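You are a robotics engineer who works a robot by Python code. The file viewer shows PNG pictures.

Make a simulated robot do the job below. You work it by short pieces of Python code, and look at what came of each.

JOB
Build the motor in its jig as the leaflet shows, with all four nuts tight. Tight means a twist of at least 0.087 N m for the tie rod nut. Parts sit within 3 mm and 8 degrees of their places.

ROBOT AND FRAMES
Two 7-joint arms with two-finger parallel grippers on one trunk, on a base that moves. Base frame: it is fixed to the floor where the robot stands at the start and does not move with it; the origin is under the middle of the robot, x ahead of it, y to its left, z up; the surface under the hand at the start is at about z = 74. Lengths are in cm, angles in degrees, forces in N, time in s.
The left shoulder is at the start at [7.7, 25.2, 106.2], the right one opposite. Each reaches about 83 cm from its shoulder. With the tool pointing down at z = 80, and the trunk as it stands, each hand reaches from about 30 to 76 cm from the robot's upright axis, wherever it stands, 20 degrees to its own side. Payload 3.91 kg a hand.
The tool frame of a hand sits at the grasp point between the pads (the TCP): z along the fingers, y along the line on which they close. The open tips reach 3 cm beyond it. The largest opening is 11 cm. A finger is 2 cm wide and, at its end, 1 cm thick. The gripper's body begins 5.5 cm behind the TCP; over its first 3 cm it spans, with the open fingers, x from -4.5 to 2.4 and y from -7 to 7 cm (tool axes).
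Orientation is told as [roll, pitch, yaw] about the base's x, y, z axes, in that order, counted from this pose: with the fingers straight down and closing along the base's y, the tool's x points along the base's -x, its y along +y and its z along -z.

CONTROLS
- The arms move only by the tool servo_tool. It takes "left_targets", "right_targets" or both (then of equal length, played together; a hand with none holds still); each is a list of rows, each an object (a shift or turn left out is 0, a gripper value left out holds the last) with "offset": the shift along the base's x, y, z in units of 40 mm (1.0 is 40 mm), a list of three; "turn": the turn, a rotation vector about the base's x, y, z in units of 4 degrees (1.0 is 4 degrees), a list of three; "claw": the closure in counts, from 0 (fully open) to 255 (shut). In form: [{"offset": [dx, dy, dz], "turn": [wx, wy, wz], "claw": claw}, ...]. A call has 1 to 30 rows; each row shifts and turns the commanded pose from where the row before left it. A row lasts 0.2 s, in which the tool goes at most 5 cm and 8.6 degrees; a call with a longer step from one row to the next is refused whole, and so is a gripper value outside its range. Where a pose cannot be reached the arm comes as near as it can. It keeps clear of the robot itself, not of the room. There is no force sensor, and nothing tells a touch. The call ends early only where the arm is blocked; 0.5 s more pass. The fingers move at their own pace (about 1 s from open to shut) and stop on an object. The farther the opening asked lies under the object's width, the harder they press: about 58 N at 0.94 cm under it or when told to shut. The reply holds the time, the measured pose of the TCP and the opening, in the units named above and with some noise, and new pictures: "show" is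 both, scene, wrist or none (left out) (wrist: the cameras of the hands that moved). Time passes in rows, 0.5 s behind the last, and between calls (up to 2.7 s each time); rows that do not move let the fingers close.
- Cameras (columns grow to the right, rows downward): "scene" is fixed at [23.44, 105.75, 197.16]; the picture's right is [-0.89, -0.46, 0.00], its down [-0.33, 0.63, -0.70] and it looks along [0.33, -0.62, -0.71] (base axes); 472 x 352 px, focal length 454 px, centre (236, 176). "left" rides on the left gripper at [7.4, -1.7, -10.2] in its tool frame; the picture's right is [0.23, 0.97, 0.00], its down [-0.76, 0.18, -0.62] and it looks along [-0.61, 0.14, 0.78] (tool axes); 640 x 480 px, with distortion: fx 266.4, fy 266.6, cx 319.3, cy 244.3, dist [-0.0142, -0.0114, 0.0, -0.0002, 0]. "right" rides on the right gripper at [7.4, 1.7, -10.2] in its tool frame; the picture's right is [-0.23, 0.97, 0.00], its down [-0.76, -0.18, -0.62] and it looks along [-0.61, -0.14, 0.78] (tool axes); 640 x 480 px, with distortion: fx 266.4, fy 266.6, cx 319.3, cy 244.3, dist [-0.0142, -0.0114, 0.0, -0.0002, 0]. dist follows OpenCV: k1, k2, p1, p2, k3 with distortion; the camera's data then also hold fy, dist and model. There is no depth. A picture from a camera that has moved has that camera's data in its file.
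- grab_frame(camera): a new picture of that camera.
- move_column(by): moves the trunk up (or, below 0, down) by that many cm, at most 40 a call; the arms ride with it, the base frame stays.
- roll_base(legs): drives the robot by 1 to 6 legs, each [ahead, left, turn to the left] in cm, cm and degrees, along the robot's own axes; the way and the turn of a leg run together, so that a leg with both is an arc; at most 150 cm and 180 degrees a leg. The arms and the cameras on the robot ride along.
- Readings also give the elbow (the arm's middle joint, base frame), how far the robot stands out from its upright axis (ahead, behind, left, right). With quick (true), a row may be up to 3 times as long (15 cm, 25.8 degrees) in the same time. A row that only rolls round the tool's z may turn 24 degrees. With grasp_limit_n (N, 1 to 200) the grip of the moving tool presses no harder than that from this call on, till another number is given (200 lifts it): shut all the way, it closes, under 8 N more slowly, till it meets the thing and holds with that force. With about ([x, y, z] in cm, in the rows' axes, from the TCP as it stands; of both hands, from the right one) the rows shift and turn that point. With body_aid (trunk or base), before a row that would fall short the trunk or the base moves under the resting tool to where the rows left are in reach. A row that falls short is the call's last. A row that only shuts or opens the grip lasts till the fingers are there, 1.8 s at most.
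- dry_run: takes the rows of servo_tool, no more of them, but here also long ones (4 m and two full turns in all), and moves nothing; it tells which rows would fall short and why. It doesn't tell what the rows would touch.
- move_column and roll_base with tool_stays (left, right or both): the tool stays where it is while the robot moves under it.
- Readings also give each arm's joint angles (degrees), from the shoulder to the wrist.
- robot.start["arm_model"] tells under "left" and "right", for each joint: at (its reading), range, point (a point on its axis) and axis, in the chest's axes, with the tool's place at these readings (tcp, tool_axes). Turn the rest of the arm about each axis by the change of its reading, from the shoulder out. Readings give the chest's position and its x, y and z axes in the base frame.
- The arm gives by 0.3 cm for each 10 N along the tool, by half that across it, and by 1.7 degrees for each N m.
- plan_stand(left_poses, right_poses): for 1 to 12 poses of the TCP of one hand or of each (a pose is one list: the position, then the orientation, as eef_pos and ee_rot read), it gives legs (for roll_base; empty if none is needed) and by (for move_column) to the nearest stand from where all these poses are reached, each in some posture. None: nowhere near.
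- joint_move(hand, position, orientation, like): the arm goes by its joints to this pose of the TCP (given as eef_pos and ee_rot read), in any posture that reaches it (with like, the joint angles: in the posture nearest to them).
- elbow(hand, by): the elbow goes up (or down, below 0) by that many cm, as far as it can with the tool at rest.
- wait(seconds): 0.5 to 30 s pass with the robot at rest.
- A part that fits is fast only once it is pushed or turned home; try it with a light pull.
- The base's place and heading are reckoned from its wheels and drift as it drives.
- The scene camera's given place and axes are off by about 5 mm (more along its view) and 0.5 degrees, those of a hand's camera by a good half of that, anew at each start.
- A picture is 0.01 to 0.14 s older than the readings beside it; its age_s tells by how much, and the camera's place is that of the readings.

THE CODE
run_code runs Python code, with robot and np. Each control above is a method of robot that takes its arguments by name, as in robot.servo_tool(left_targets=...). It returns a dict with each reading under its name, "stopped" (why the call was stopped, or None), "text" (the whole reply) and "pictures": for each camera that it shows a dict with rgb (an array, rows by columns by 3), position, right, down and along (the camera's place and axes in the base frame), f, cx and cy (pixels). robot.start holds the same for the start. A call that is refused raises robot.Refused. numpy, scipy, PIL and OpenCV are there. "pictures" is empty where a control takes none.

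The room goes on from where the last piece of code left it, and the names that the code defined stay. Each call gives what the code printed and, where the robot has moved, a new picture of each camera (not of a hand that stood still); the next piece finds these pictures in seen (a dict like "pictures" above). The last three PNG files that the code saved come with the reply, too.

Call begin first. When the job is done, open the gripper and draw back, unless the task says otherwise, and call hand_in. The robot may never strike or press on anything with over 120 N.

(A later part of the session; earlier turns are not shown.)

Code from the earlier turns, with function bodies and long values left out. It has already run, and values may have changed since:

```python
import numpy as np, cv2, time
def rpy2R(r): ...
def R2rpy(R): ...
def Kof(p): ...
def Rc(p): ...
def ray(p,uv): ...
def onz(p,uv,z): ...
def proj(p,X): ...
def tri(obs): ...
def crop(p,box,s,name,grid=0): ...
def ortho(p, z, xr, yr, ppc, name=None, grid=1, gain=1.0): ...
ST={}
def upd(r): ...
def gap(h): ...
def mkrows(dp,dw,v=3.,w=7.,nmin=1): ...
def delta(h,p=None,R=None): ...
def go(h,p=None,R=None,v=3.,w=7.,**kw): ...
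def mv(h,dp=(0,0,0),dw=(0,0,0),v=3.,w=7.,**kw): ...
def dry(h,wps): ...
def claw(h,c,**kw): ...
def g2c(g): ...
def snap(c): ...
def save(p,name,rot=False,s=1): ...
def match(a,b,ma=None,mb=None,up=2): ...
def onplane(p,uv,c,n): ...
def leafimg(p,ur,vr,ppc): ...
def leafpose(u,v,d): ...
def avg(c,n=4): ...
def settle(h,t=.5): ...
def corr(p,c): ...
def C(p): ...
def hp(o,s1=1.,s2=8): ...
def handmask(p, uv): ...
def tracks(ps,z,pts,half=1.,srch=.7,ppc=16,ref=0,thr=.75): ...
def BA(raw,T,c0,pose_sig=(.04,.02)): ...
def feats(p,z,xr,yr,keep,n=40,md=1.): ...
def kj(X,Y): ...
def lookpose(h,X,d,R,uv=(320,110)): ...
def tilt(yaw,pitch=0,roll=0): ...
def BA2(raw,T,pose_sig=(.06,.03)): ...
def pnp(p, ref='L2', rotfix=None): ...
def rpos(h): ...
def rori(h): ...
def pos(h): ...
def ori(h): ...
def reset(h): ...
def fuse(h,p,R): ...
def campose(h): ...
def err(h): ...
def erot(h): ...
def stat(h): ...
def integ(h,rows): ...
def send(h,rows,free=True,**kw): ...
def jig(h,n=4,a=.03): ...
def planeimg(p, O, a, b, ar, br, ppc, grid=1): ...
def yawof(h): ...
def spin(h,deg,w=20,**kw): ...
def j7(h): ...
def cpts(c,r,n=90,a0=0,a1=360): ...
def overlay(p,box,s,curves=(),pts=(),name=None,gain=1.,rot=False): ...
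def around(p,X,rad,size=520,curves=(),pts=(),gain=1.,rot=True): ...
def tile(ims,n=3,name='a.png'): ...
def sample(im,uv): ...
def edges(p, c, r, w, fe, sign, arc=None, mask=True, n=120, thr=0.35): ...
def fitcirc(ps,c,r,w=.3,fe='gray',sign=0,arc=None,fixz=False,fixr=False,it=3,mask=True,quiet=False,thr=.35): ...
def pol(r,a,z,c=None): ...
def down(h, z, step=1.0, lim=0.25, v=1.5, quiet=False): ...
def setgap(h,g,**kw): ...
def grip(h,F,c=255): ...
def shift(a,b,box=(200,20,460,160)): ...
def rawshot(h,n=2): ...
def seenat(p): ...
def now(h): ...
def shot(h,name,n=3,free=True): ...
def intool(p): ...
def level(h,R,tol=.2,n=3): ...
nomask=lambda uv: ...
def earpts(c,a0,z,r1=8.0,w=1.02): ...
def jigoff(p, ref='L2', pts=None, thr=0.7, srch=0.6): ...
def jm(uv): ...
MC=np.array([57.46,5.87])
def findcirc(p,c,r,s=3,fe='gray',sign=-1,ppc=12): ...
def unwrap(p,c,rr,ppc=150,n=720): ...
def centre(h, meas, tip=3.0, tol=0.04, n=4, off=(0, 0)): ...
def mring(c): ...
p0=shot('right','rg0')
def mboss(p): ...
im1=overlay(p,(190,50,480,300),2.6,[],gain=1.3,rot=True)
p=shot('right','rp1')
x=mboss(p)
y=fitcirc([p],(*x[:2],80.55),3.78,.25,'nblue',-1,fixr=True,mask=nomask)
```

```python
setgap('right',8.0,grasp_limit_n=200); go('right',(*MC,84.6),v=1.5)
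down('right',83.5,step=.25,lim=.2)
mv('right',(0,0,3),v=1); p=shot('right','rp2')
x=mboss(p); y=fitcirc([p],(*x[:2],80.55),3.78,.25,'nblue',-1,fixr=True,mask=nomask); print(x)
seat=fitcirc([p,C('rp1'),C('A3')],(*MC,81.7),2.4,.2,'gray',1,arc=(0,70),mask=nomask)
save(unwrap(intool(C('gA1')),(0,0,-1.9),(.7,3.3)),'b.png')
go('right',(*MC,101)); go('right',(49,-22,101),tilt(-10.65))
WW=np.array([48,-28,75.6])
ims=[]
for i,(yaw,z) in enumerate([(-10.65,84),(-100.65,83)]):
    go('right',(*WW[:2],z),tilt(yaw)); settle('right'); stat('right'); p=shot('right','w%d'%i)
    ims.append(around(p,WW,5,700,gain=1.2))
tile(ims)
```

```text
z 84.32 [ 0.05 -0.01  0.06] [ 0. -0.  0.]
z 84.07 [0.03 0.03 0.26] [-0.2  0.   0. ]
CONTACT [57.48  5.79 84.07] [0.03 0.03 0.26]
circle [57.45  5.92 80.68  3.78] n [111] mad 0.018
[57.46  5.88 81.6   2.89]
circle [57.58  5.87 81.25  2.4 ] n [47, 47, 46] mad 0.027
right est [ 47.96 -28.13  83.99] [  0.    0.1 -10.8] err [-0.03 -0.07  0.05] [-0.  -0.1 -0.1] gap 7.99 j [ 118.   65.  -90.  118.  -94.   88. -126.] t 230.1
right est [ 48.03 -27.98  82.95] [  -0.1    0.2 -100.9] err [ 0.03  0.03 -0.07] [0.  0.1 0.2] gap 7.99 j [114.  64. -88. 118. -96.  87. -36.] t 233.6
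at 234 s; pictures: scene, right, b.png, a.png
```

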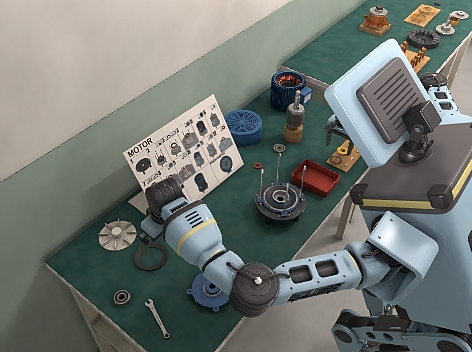

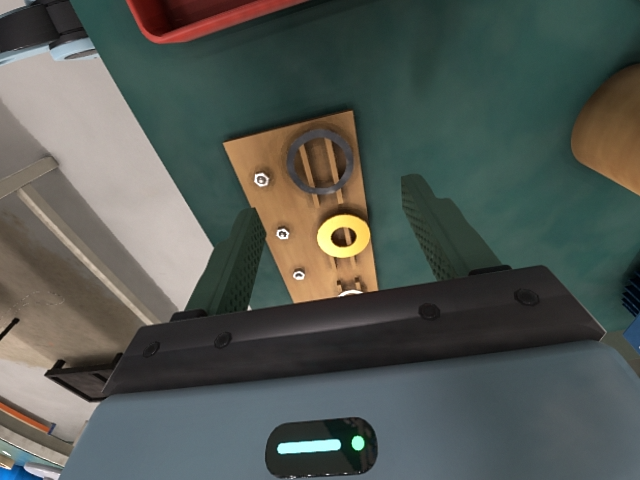

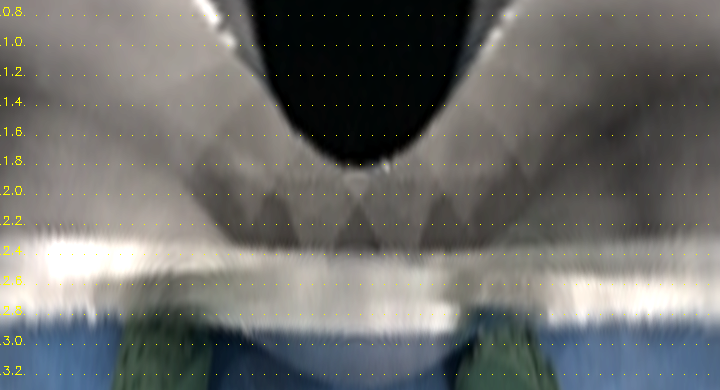

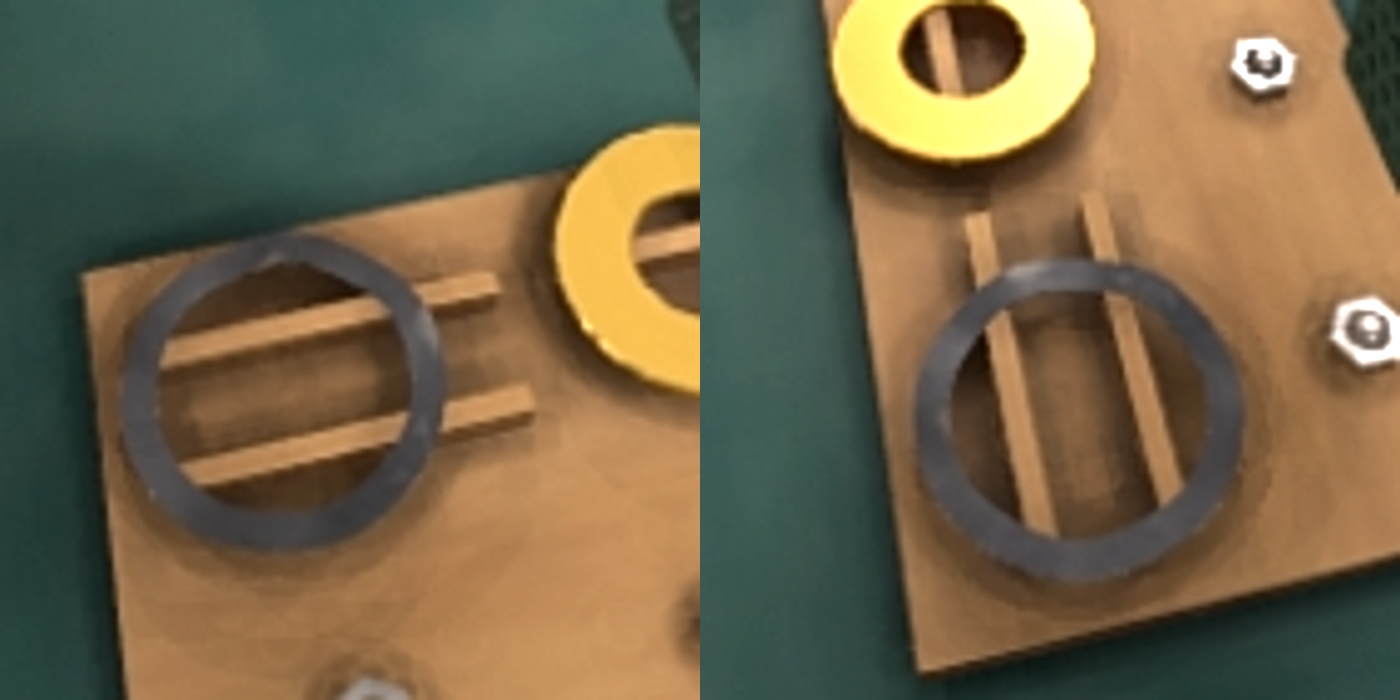

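```python
ps=[C(n) for n in('w0','w1','R2')]
k=findcirc(ps[0],(48,-29,75.4),2.3,2,'yellow',1);print(k)
Wo=fitcirc(ps,k,2.3,.35,'gray',1,mask=nomask);Wi=fitcirc(ps,Wo[:3],1.85,.2,'yellow',-1,mask=nomask)
k=findcirc(ps[2],(47,-35,75.4),2,2,'blue',1);print(k)
Yo=fitcirc(ps,k,2,.35,'gray',-1,mask=nomask);Yi=fitcirc(ps,Yo[:3],1,.3,'gray',1,mask=nomask)
k=findcirc(ps[2],(45.3,-41.2,75.3),1.4,1,'gray',-1);print(k)
So=fitcirc([C(n) for n in('R2','r22','R3')],k,1.4,.3,'gray',-1,mask=nomask);Si=fitcirc([C(n) for n in('R2','r22','R3')],So[:3],1,.2,'gray',1,mask=nomask)
def un(p,X,rad,size,xy):
    u=proj(p,X); k=int(max(rad*p['f']/((np.array(X)-p['position'])@p['along']),8))
    return np.array([int(u[0])-k+(size-xy[0]-.5)*2*k/size-.5,int(u[1])-k+(size-xy[1]-.5)*2*k/size-.5])
for a,b in[((82,272),(218,673)),((495,272),(267,216)),((533,405),(402,193))]:
    print(tri([(ps[0],un(ps[0],WW,5,700,a)),(ps[1],un(ps[1],WW,5,700,b))]))
save(np.hstack([ortho(p,Wo[2],(41,53),(-36,-24),55,gain=1.2) for p in ps[:2]]),'a.png')
```

```text
[ 47.86 -27.06  75.4 ]
circle [ 47.96 -26.97  75.43   2.34] n [92, 98, 95] mad 0.048
circle [ 47.92 -27.03  75.47   1.78] n [120, 119, 120] mad 0.023
[ 47.31 -33.44  75.4 ]
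circle [ 47.21 -33.48  75.54   2.19] n [107, 103, 115] mad 0.018
circle [ 47.21 -33.47  75.57   1.04] n [115, 117, 109] mad 0.019
[ 45.26 -41.24  75.3 ]
circle [ 45.19 -41.15  75.64   1.47] n [120, 120, 119] mad 0.027
circle [ 45.18 -41.15  75.64   1.04] n [120, 120, 120] mad 0.029
(array([ 51.1 , -24.88,  74.71]), [array([-0.2,  0.2]), array([-0.2, -0.2])])
(array([ 48.25, -30.54,  75.34]), [array([-0.1,  0.1]), array([-0.1, -0.1])])
(array([ 46.2 , -30.09,  75.38]), [array([ 0.2, -0.3]), array([0.2, 0.2])])
at 234 s; pictures: a.png
```

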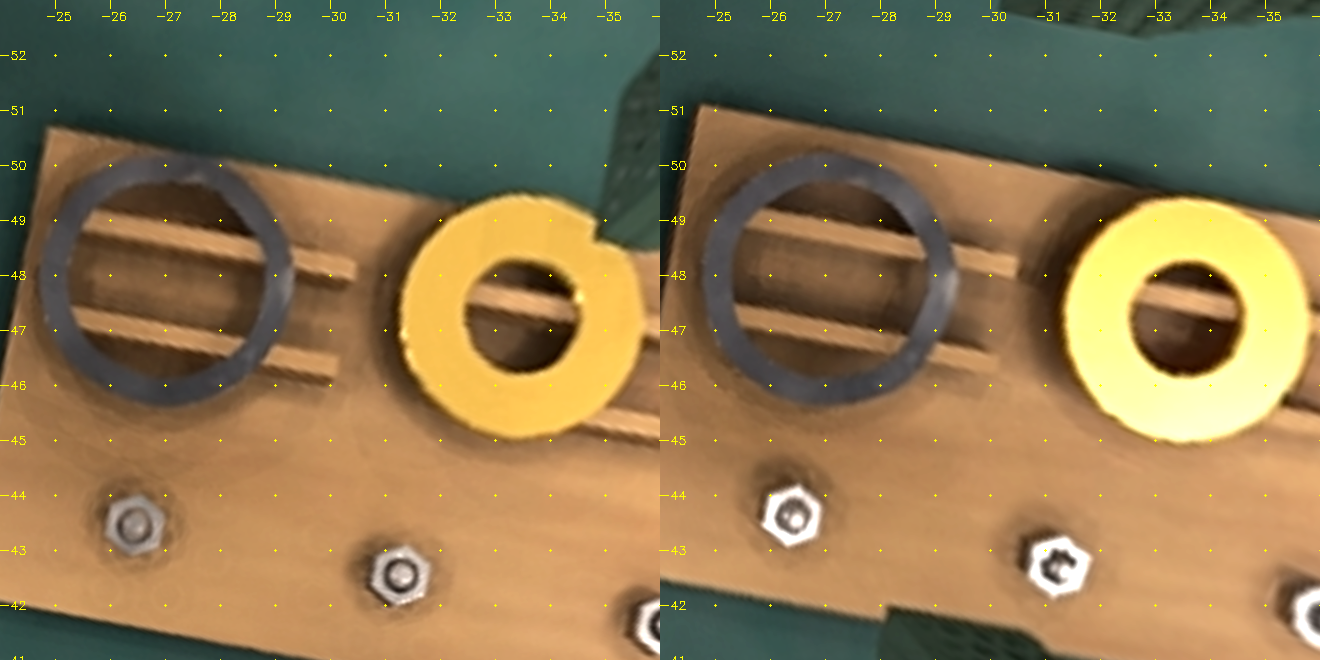

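```python
WW=np.array([47.92,-27.03,75.48])
def mww(p):
    k=findcirc(p,WW,1.78,1,'yellow',-1); return fitcirc([p],k,1.78,.2,'yellow',-1,fixz=True,fixr=True,mask=nomask,quiet=True)
setgap('right',5.1); go('right',(*WW[:2],79.6),tilt(-100.65),v=1.5); settle('right')
p,x=centre('right',mww,tol=.06)
down('right',78.15,step=.5,lim=.2)
p=shot('right','tmp'); print(mww(p),p['tcp'])
im1=overlay(p,(250,130,410,270),4.5,[],gain=1.3,rot=True)
grip('right',10); p0=shot('right','wg0')
mv('right',(0,0,2),v=1); settle('right'); p=shot('right','wg1'); stat('right')
for q in(p0,p):
    q=intool(q); x=fitcirc([q],(0,0,-2.7),1.78,.25,'yellow',-1,fixr=True,mask=nomask)
tile([im1,overlay(p,(250,130,410,270),4.5,[],gain=1.3,rot=True)])
```

```text
tcp [ 47.84 -26.95  79.7 ] [   0.1   -0.1 -100.7] target [ 47.96 -27.07  75.48   1.78] d [ 0.12 -0.11]
  tcp [ 48.   -27.05  79.63] [   0.1   -0.2 -100.7] target [ 47.92 -27.06  75.48   1.78] d [-0.08 -0.  ]
  tcp [ 47.88 -27.    79.66] [   0.1   -0.1 -100.7] target [ 47.95 -27.07  75.48   1.78] d [ 0.07 -0.06]
  tcp [ 47.92 -27.12  79.61] [   0.1   -0.3 -100.8] target [ 47.96 -27.08  75.48   1.78] d [0.04 0.06]
z 79.13 [-0.04  0.06  0.08] [-0.1 -0.  -0.1]
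z 78.63 [-0.01 -0.02  0.12] [-0.1 -0.  -0.1]
z 78.15 [-0.05 -0.02  0.13] [-0.  -0.  -0.1]
[ 47.9  -27.14  75.48   1.78] [ 47.89 -27.17  78.25]
grip gap 4.37
right est [ 47.89 -27.15  80.19] [   0.1   -0.1 -100.8] err [-0.1  -0.01  0.07] [-0. -0. -0.] gap 4.37 j [111.  63. -90. 118. -99.  84. -34.] t 241.4
circle [-0.09  0.03 -2.66  1.78] n [120] mad 0.019
circle [-0.12  0.03 -2.62  1.78] n [120] mad 0.02
at 241 s; pictures: scene, right, a.png
```

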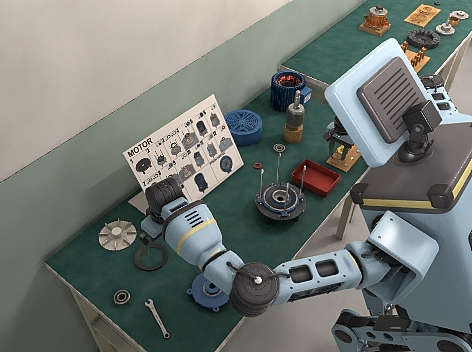

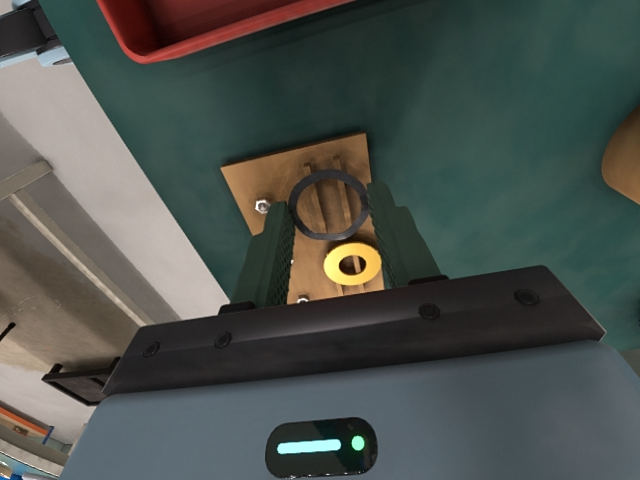

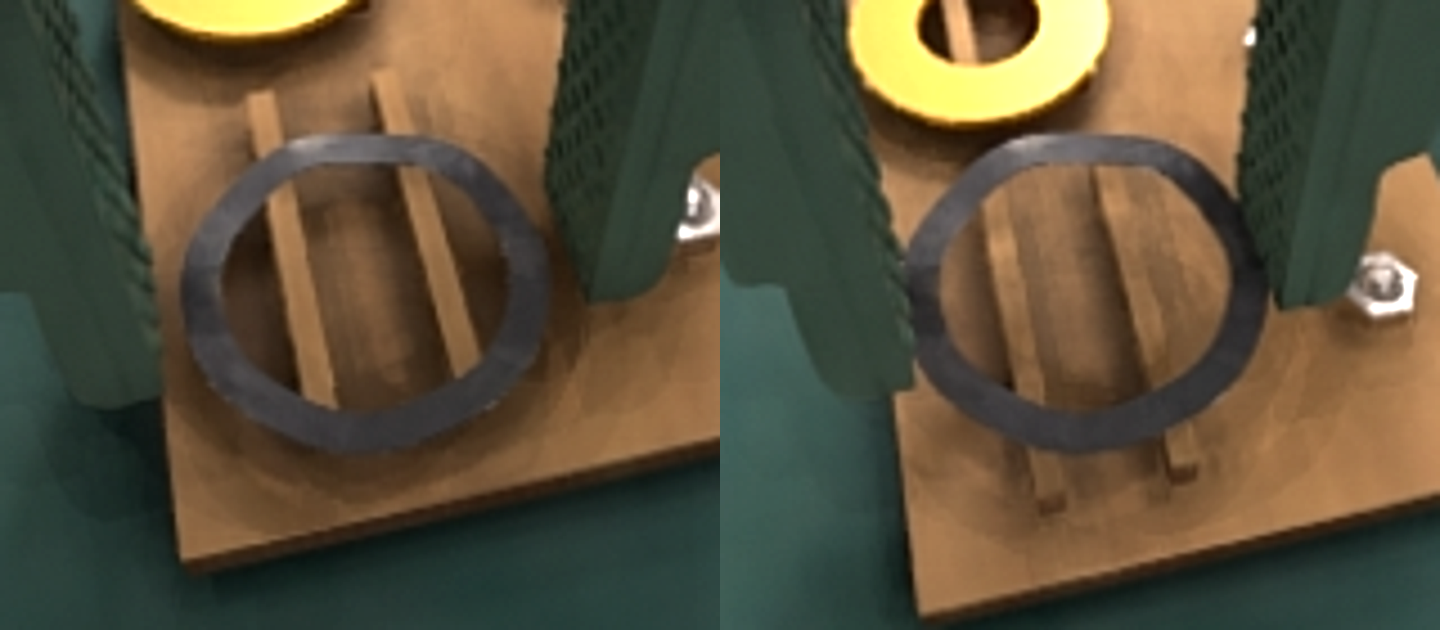

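```python
go('right',(49,-24,101)); go('right',(*MC,101),tilt(-100.65)); go('right',(*MC,86),v=2); settle('right'); stat('right')
p=shot('right','tmp')
def mspig(p,z=81.0):
    return fitcirc([p],(*MC,z),5.82,.25,'gray',-1,fixz=True,fixr=True,mask=nomask,quiet=True)
print(mboss(p),mspig(p),p['tcp'])
mv('right',(0,0,-1.1),v=1)
p,x=centre('right',mspig,off=(.06,.03),tol=.04,n=5); print(mboss(p))
save(overlay(p,(200,60,470,290),4,[cpts(x[:3],5.82,60),cpts((*x[:2],81.7),2.39,40)],gain=1.3,rot=True),'a.png')
```

```text
right est [57.41  5.82 86.05] [   0.1   -0.2 -100.8] err [-0.04 -0.05  0.07] [ 0.1 -0.1 -0. ] gap 4.37 j [123.   6. -93.  88. -90.  88.  -8.] t 248.7
[57.57  5.95 81.6   2.89] [57.57  6.   81.    5.82] [57.42  5.81 86.06]
  tcp [57.52  5.89 85.01] [   0.1   -0.1 -100.7] target [57.6   6.06 81.    5.82] d [0.04 0.12]
  tcp [57.48  5.96 84.93] [   0.1   -0.1 -100.7] target [57.54  6.01 81.    5.82] d [0.01 0.  ]
[57.53  5.95 81.6   2.89]
at 250 s; pictures: scene, right, a.png
```

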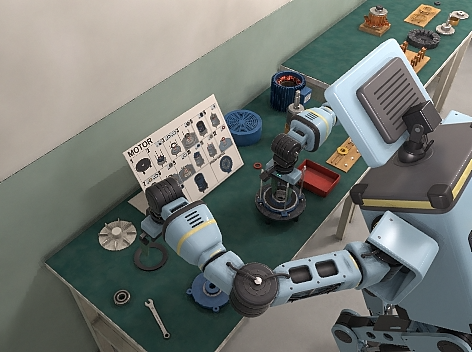

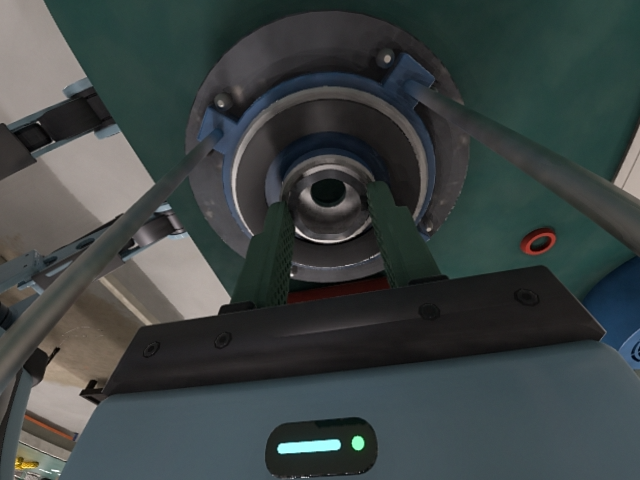

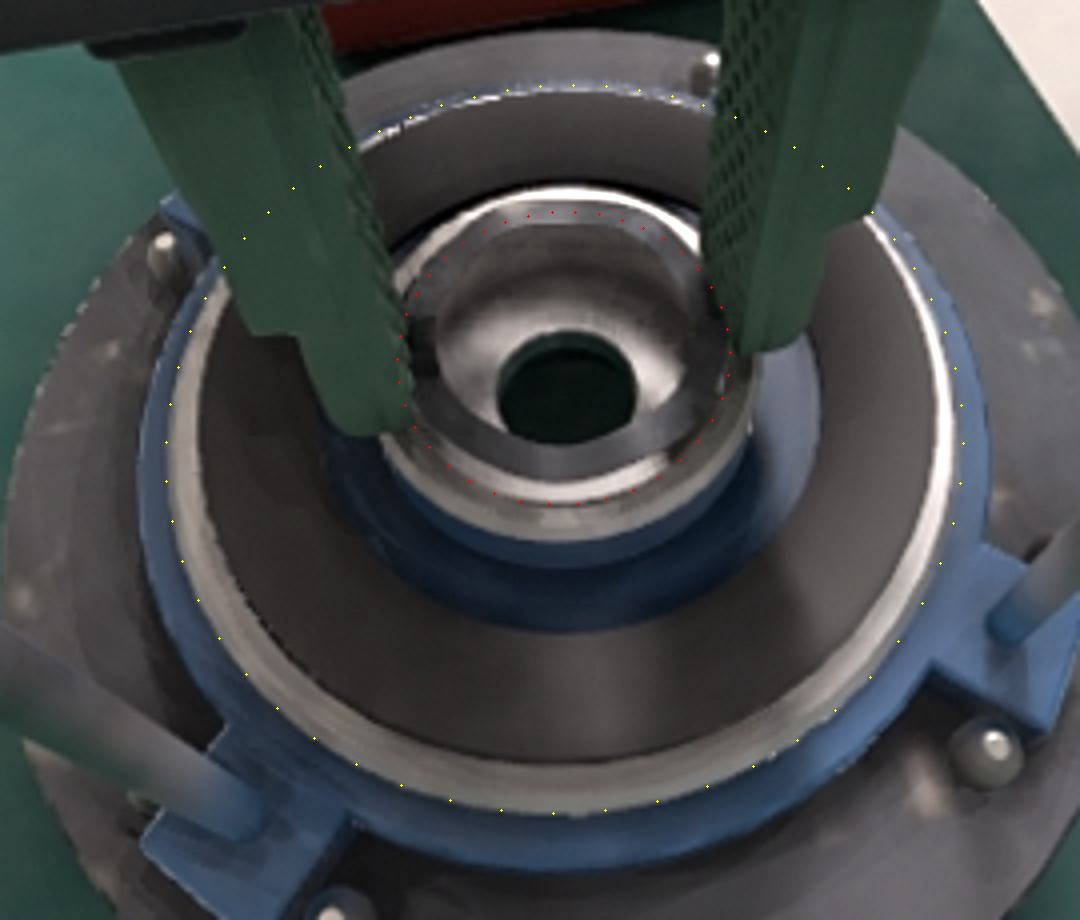

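```python
send('right',mkrows((0,-.02,-.13),(0,0,0)),free=False); print(err('right'))
setgap('right',5.4); settle('right',1)
p0=shot('right','tmp')
mv('right',(-1.5*0,-3,5),v=1.5) if False else mv('right',(0,0,5),v=1.5)
settle('right'); p=shot('right','wp1')
x=mspig(p)
y=fitcirc([p],(*x[:2],80.4),1.78,.25,'gray',-1,fixr=True,mask=nomask);print(x)
tile([around(q,(*x[:2],81),4,700,gain=1.4) for q in(p0,p)])
```

```text
[ 0.06 -0.02  0.03]
circle [57.54  6.04 80.43  1.78] n [120] mad 0.015
[57.53  6.06 81.    5.82]
at 254 s; pictures: scene, right, a.png
```

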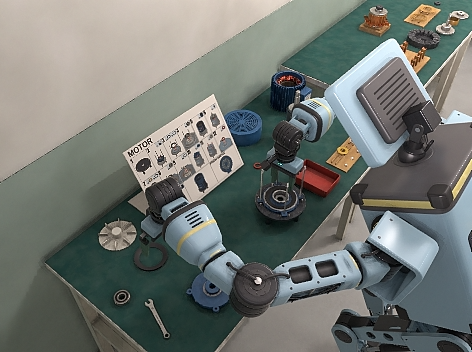

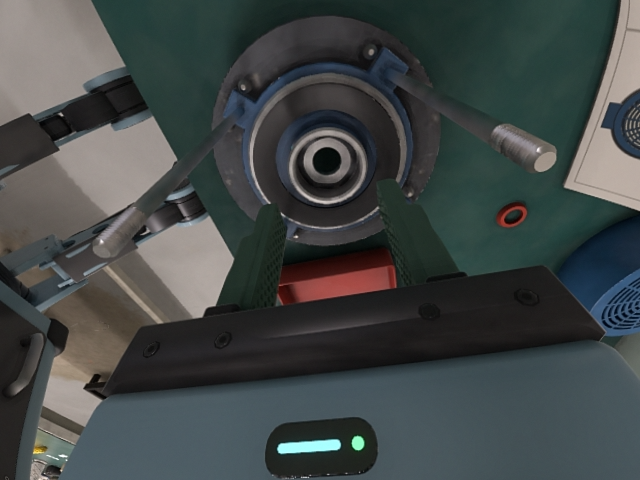

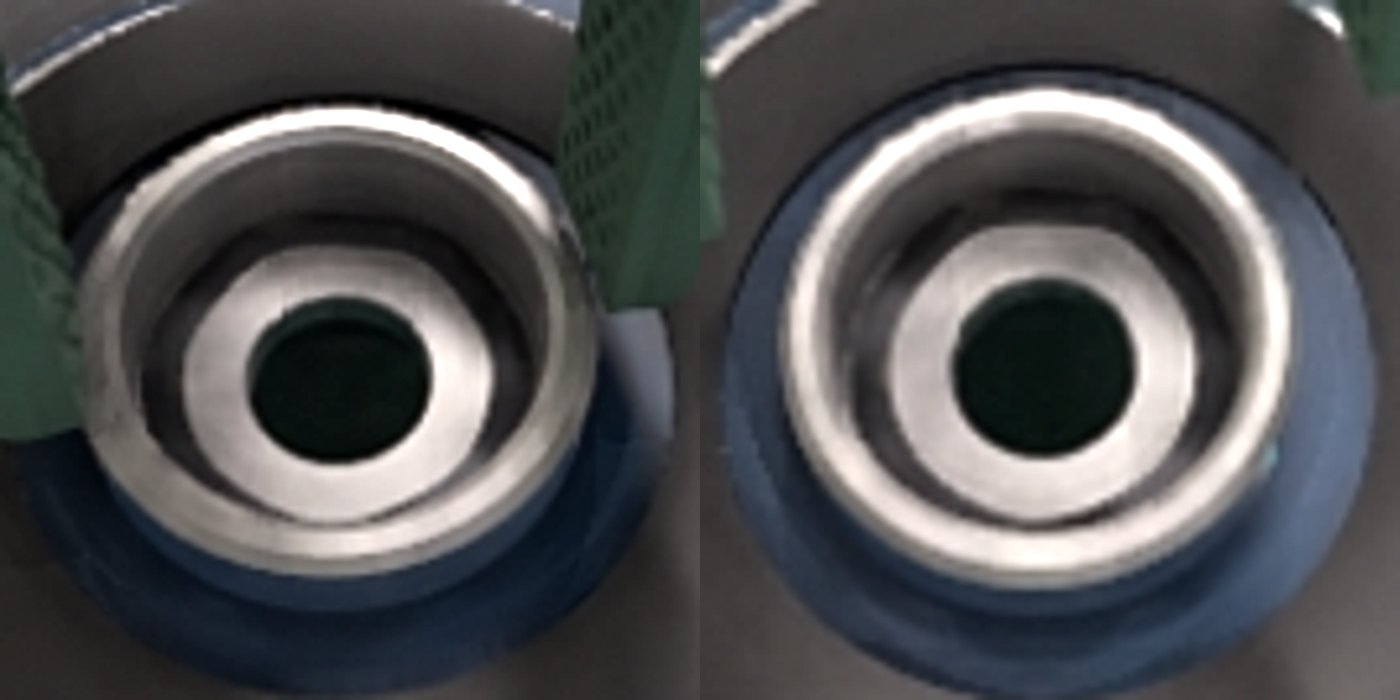

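```python
go('right',(*MC,101)); go('right',(48,-22,104),tilt(-40))
dry('left',[((85.2,59.9,85),tilt(20)),((85.2,59.9,77.7),None)])
for n,l,r_ in [('b1',[[85.2,59.9,77.7,0,0,20]],None),('ring1',[[86.2,43.5,77.4,0,0,20]],None),('fan',[[100,43,78,0,0,20]],None),('stator',None,[[78,-52,88,0,0,-40],[78,-52,100,0,0,-40]]),('cowl',None,[[86,-25,80,0,0,-40]])]:
    kw={}
    if l: kw['left_poses']=l
    if r_: kw['right_poses']=r_
    print(n,robot.plan_stand(**kw)['text'])
```

```text
left hand would fall short: row 1, 2 (row 1: joint 7 at its end (1 is at the shoulder); short by 7.8 cm and 12.0 degrees; no clear posture reaches the last pose from here; it does with the base 10.0 cm ahead and 0.0 to the left and the trunk moved by -15.0; with body_aid the robot looks for a place from which the rows are in reach)
b1 legs: [[15.0, 15.0, 0.0]]
by: 0.0
ring1 legs: [[15.0, 7.5, 0.0]]
by: 0.0
fan legs: [[22.5, 7.5, 0.0], [0.0, 0.0, -15.0]]
by: 0.0
stator legs: [[22.5, -15.0, 0.0]]
by: 0.0
cowl legs: [[15.0, 0.0, 0.0], [0.0, 0.0, 15.0]]
by: -10.0
at 258 s; pictures: scene, right
```

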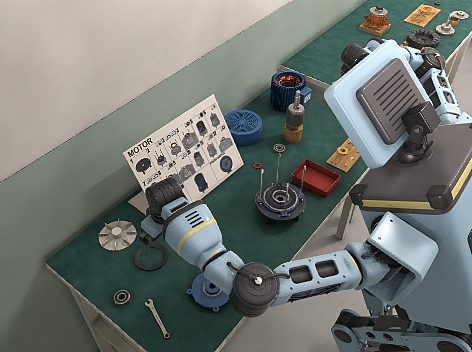

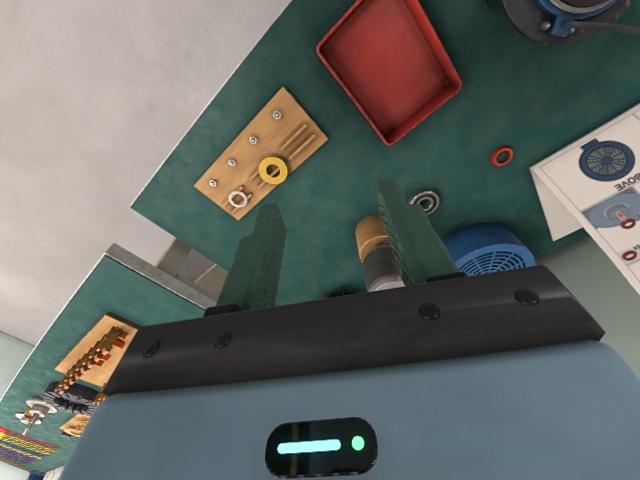

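```python
TF=np.array([np.cos(np.radians(-10.5)),np.sin(np.radians(-10.5)),0]); TL=np.array([-TF[1],TF[0],0])
go('left',(60,50,104),tilt(30),w=8); spin('left',60)
Rv=tilt(170,0,-35)
r=dry('left',[(None,tilt(170)),((48,54,98),Rv)])
if 'every row' in r['text']:
    spin('left',80); go('left',(48,54,98),Rv); settle('left'); stat('left'); p=shot('left','body0')
    o=planeimg(p,10.9*TL+12*TL,TF,(0,0,-1),(-20,70),(-125,0),8,grid=10); 
    save(o,'a.png')
```

```text
left hand would fall short: row 2 (row 2: joint 1, 6 at its end (1 is at the shoulder); short by 7.9 cm and 20.0 degrees; another posture of the arm reaches the last pose; with body_aid the robot looks for a place from which the rows are in reach)
at 260 s; pictures: scene, left
```

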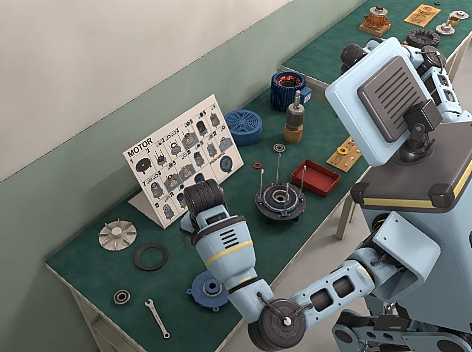

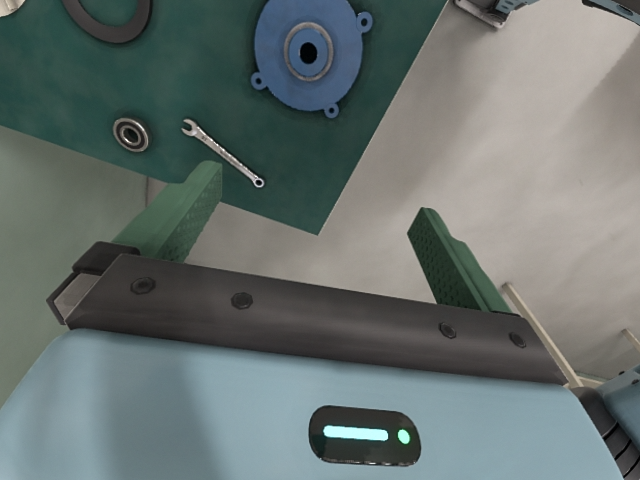

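```python
spin('left',140); go('left',(50,50,96),tilt(232)); settle('left'); stat('left'); p=shot('left','body0')
o=planeimg(p,10.9*TL+22*TL,TF,(0,0,-1),(-20,60),(-110,0),8,grid=10); 
save(o,'a.png')
```

```text
left est [49.86 49.89 95.99] [  -0.2    0.3 -128.1] err [-0.09 -0.08  0.02] [ 0.1  0.1 -0.1] gap 10.97 j [128.  97. -78. 127. -80. 104.  93.] t 264.4
at 264 s; pictures: scene, left, a.png
```

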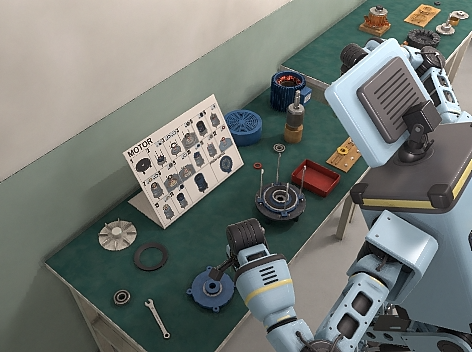

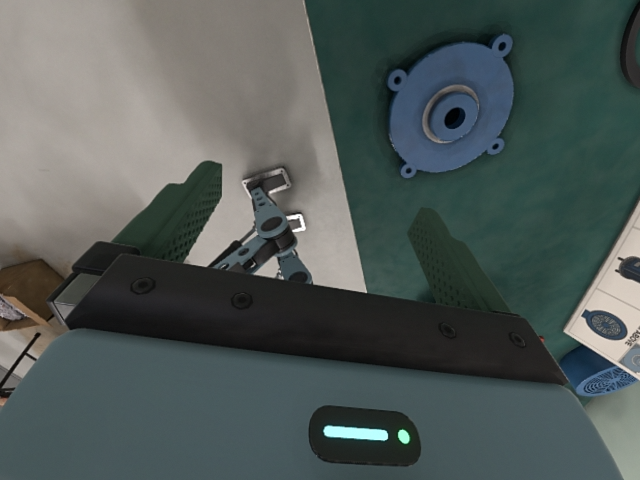

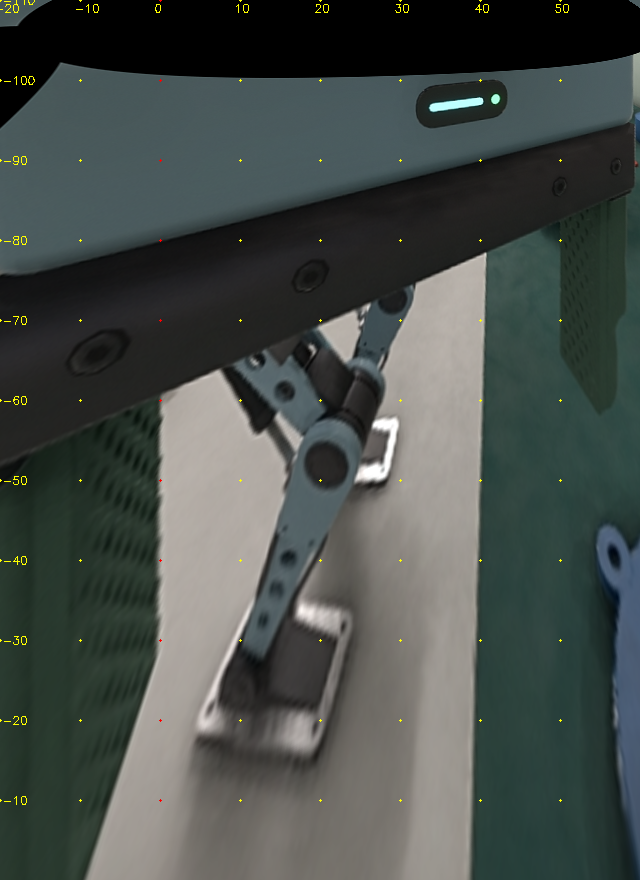

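```python
lib9=r'''
def basefl():
    x,y,h=ST['robot x, y, heading']; v=np.array([x,y,0]); return v@TF,v@TL,h
def drive(legs,**kw):
    r=upd(robot.roll_base(legs=legs,**kw)); upd(robot.wait(seconds=.5)); reset('left'); reset('right'); print('base',ST['robot x, y, heading'],np.round(basefl(),1),ST['stands out']); return r
def driveto(f,l,**kw):
    F,L,H=basefl(); d=(f-F)*TF+(l-L)*TL; a=np.radians(H)
    return drive([[float(d[0]*np.cos(a)+d[1]*np.sin(a)),float(-d[0]*np.sin(a)+d[1]*np.cos(a)),0]],**kw)
'''
open('lib9.py','w').write(lib9); exec(lib9)
spin('left',-150); go('left',(60,45,100),tilt(50))
driveto(14,22)
r=dry('left',[((85.2,59.9,86),tilt(35)),((85.2,59.9,77.7),None)])
if 'every row' in r['text']:
    setgap('left',6.5,grasp_limit_n=200); go('left',(85.2,59.9,86),tilt(35)); settle('left'); stat('left')
    p=shot('left','b10'); k=findcirc(p,(85.2,59.9,75.4),2.33,3,'gray',-1); print(k)
    save(around(p,k,4,600,[cpts(k,2.33,30)],gain=1.3),'a.png')
```

```text
base [17.88, 18.81, -10.1] [ 14.2  21.8 -10.1] [50.9, 31.2, 63.6, 57.1]
every row is in reach
left est [85.05 59.9  86.09] [-0.   0.2 35.1] err [-0.09 -0.01  0.09] [ 0.2 -0.1  0. ] gap 6.55 j [ 111.   56.  -71.   61. -100.   95. -132.] t 273.6
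[85.09 59.7  75.4 ]
at 274 s; pictures: scene, right, left, a.png
```

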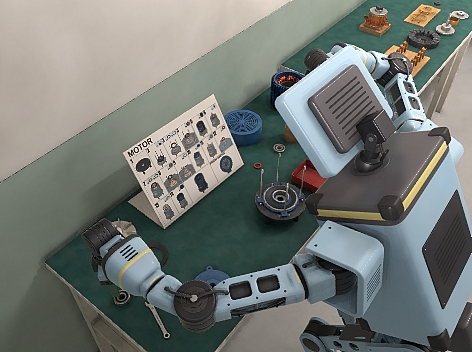

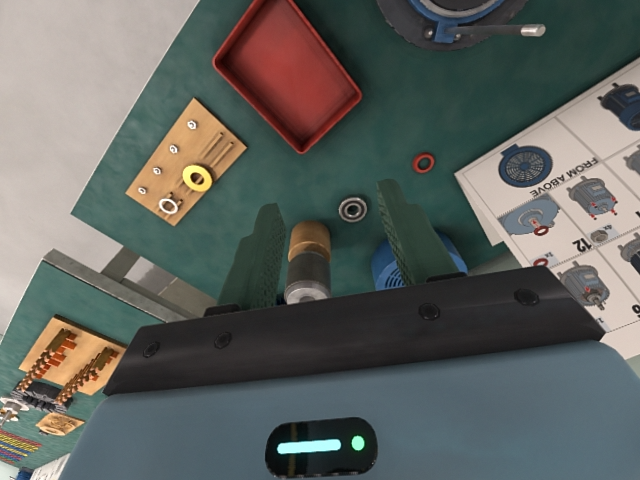

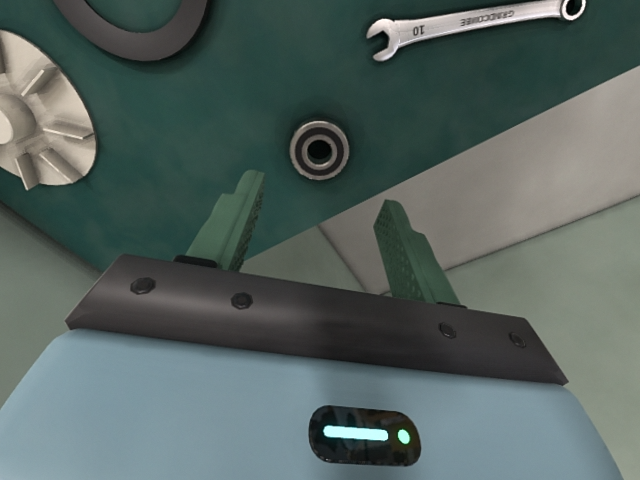

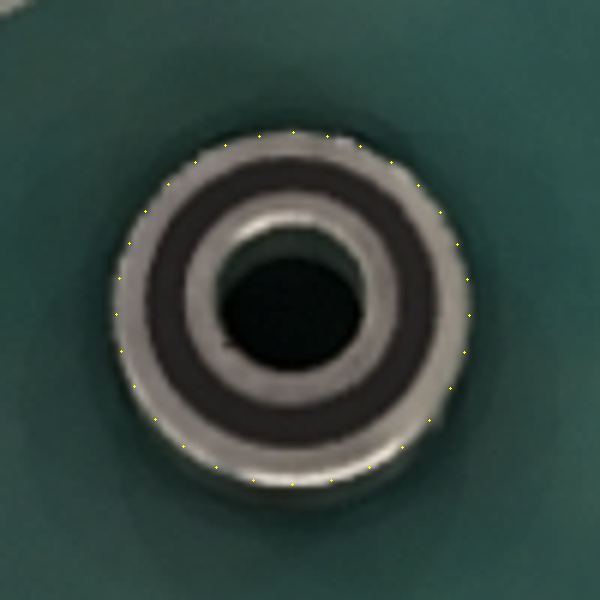

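```python
def mbear(c):
    def f(p):
        k=findcirc(p,c,1.92,1.2,'gray',1); return fitcirc([p],k,1.92,.15,'gray',1,fixz=True,mask=nomask,quiet=True)
    return f
go('left',(*k[:2],79.2),tilt(35),v=2); settle('left')
p,x=centre('left',mbear(k),tol=.06); print(fitcirc([p,C('b10')],x[:3],1.92,.15,'gray',1,mask=nomask))
down('left',77.8,step=.7,lim=.2)
grip('left',30); p0=shot('left','bg0')
mv('left',(0,0,2),v=1); settle('left'); p=shot('left','bg1'); stat('left')
for q in(p0,p):
    q=intool(q); xb=fitcirc([q],(0,0,-2.4),1.92,.2,'gray',1,fixz=True,mask=nomask)
print(p0['tcp'])
save(overlay(p,(240,130,400,270),5,[],gain=1.3,rot=True),'a.png')
```

```text
tcp [85.13 59.74 79.19] [ 0.1  0.1 35.1] target [85.1  59.75 75.4   1.95] d [-0.02  0.01]
circle [85.07 59.71 75.49  1.94] n [120, 120] mad 0.017
[85.07 59.71 75.49  1.93]
z 78.49 [ 0.16  0.17 -0.06] [ 0.  -0.1  0. ]
z 77.80 [-0.01  0.08 -0.13] [0.  0.1 0. ]
grip gap 4.57
left est [85.13 59.74 79.81] [ 0.1 -0.1 35.1] err [0.05 0.01 0.  ] [ 0.1 -0.1  0. ] gap 4.57 j [ 104.   55.  -72.   60. -101.   88. -132.] t 279.6
circle [ 0.01  0.03 -2.4   1.96] n [120] mad 0.011
circle [ 0.02  0.03 -2.4   1.96] n [120] mad 0.01
[85.18 59.83 77.71]
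at 280 s; pictures: scene, left, a.png
```

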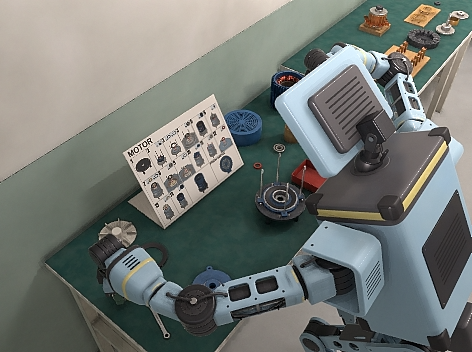

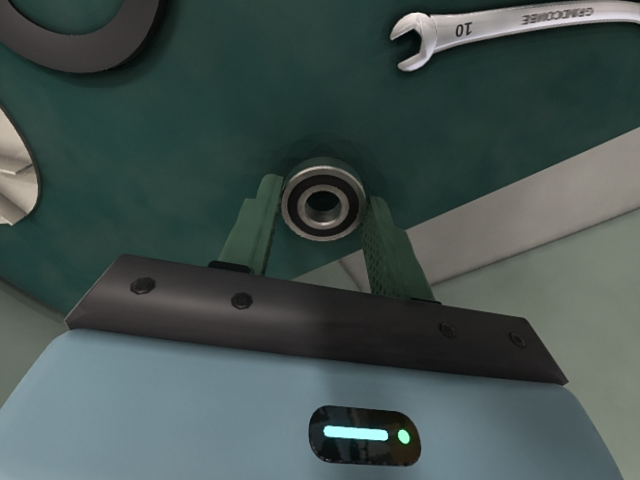

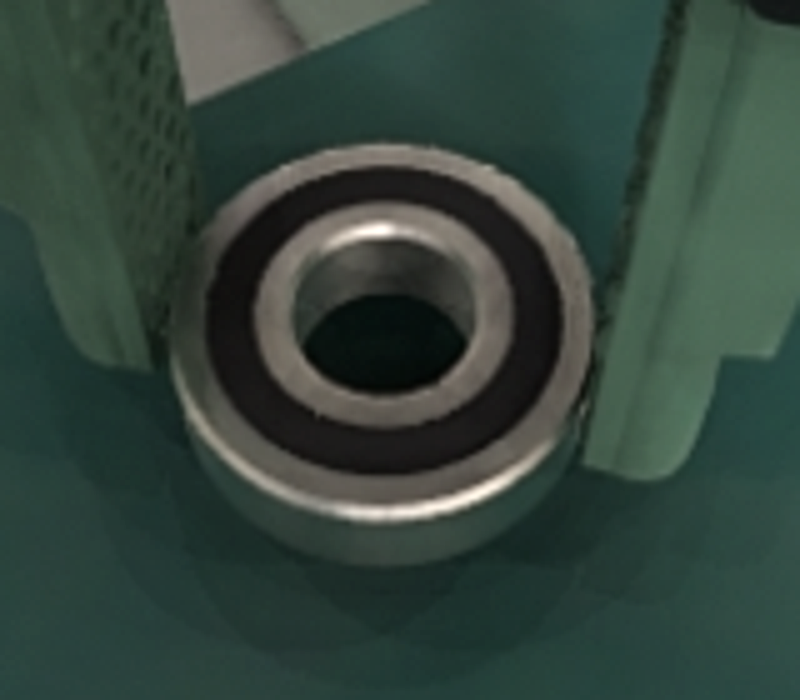

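```python
go('right',(50,-26,106),tilt(-30)); stat('right')
dry('left',[((80,55,102),None),((60,30,102),tilt(10)),((*MC,102),tilt(-10.65)),((*MC,84.5),None)])
```

```text
right est [ 49.94 -25.87 106.01] [  0.2   0.2 -30.1] err [-0.04  0.07  0.01] [ 0.1  0.  -0. ] gap 5.45 j [ 144.   74.  -79.  116.  -69.  115. -113.] t 281.0
every row is in reach
at 281 s; pictures: scene, right
```

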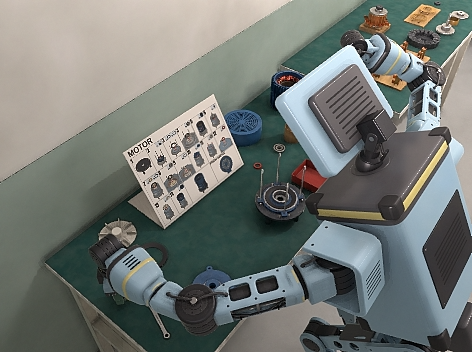

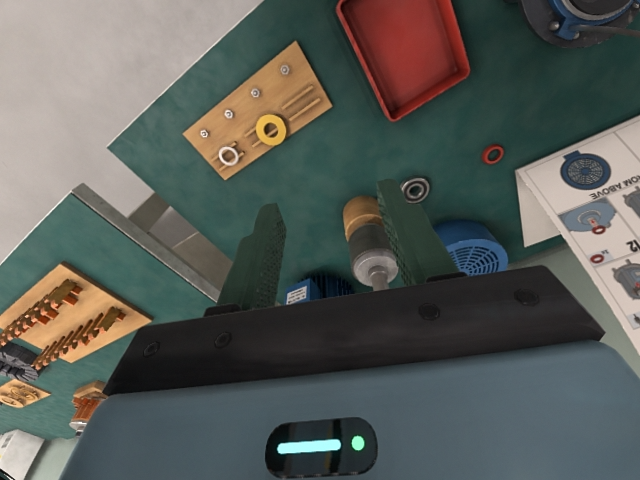

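```python
go('left',(80,55,102)); go('left',(60,30,102),tilt(10)); go('left',(*MC,101),tilt(-10.65)); settle('left'); stat('left')
def mspig2(p,s=1.):
    k=findcirc(p,(*MC,81),5.82,s,'gray',-1); return fitcirc([p],k,5.82,.25,'gray',-1,fixz=True,fixr=True,mask=nomask,quiet=True)
p=shot('left','tmp'); x=mspig2(p,2); print(x)
assert np.linalg.norm(x[:2]-MC)<1
go('left',(*x[:2],87),v=2); settle('left')
p=shot('left','tmp'); x=mspig2(p); print(x,p['tcp'])
go('left',(*x[:2],85.8),v=1); level('left',tilt(-10.65))
p,x=centre('left',mspig2,off=(.02,.03),tol=.035,n=6); MC=x[:2].copy()
print(fitcirc([intool(p)],(0,0,-2.33),1.95,.2,'gray',1,fixz=True,mask=nomask))
save(overlay(p,(190,60,460,290),4,[cpts(x[:3],5.82,60),cpts((*x[:2],81.7),2.39,40)],gain=1.3,rot=True),'a.png')
```

```text
left est [ 57.48   5.76 101.03] [ -0.1  -0.  -10.4] err [ 0.01 -0.05  0.02] [-0.1  0.   0.1] gap 4.57 j [136.   4. -81.  95. -76.  98. -87.] t 288.5
[57.39  5.8  81.    5.82]
[57.28  5.81 81.    5.82] [57.48  5.84 86.93]
  tcp [57.3   5.84 85.96] [  0.   -0.4 -10.8] target [57.4   5.79 81.    5.82] d [ 0.09 -0.09]
  tcp [57.41  5.81 85.95] [  0.1  -0.4 -10.8] target [57.44  5.83 81.    5.82] d [ 0.03 -0.01]
circle [-0.02  0.02 -2.33  1.95] n [120] mad 0.008
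[-0.02  0.02 -2.33  1.95]
at 293 s; pictures: scene, left, a.png
```

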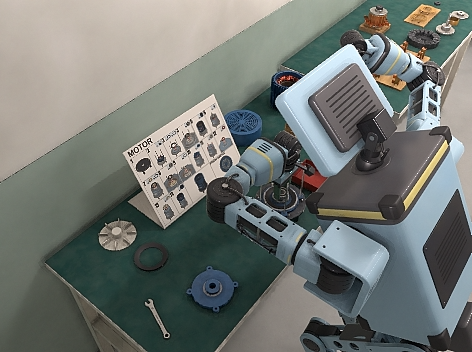

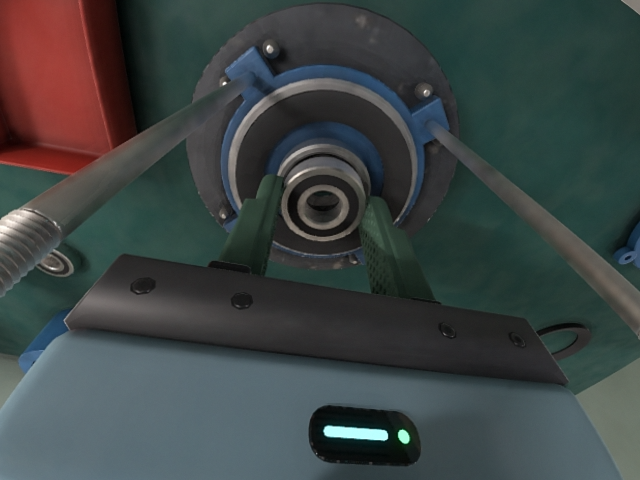

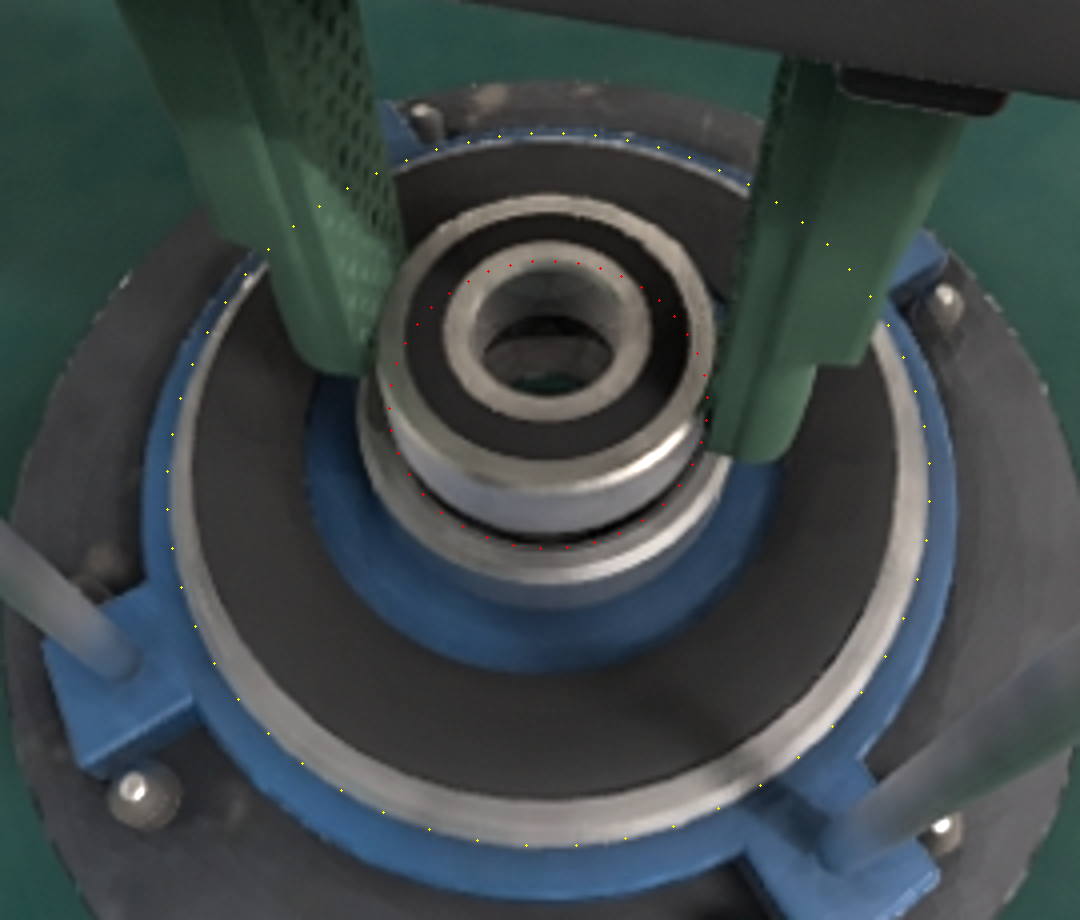

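```python
ok=down('left',84.75,step=.3,lim=.25)
p=shot('left','tmp',free=False); print(mspig2(p),p['tcp'])
print(fitcirc([intool(p)],(0,0,-2.33),1.95,.2,'gray',1,fixr=True,mask=nomask))
save(overlay(p,(230,110,420,270),5,[],gain=1.3,rot=True),'a.png')
```

```text
z 85.61 [-0.01  0.12  0.17] [-0.  0.  0.]
z 85.31 [0.05 0.07 0.04] [-0.  0.  0.]
z 85.01 [-0.09  0.12  0.16] [-0.2 -0.1  0. ]
z 84.75 [0.09 0.05 0.3 ] [-0.1 -0.1  0.2]
CONTACT [57.42  5.78 84.75] [0.09 0.05 0.3 ]
[57.41  5.83 81.    5.82] [57.5   5.83 85.04]
circle [-0.19  0.01 -2.27  1.95] n [98] mad 0.023
[-0.19  0.01 -2.27  1.95]
at 296 s; pictures: scene, left, a.png
```

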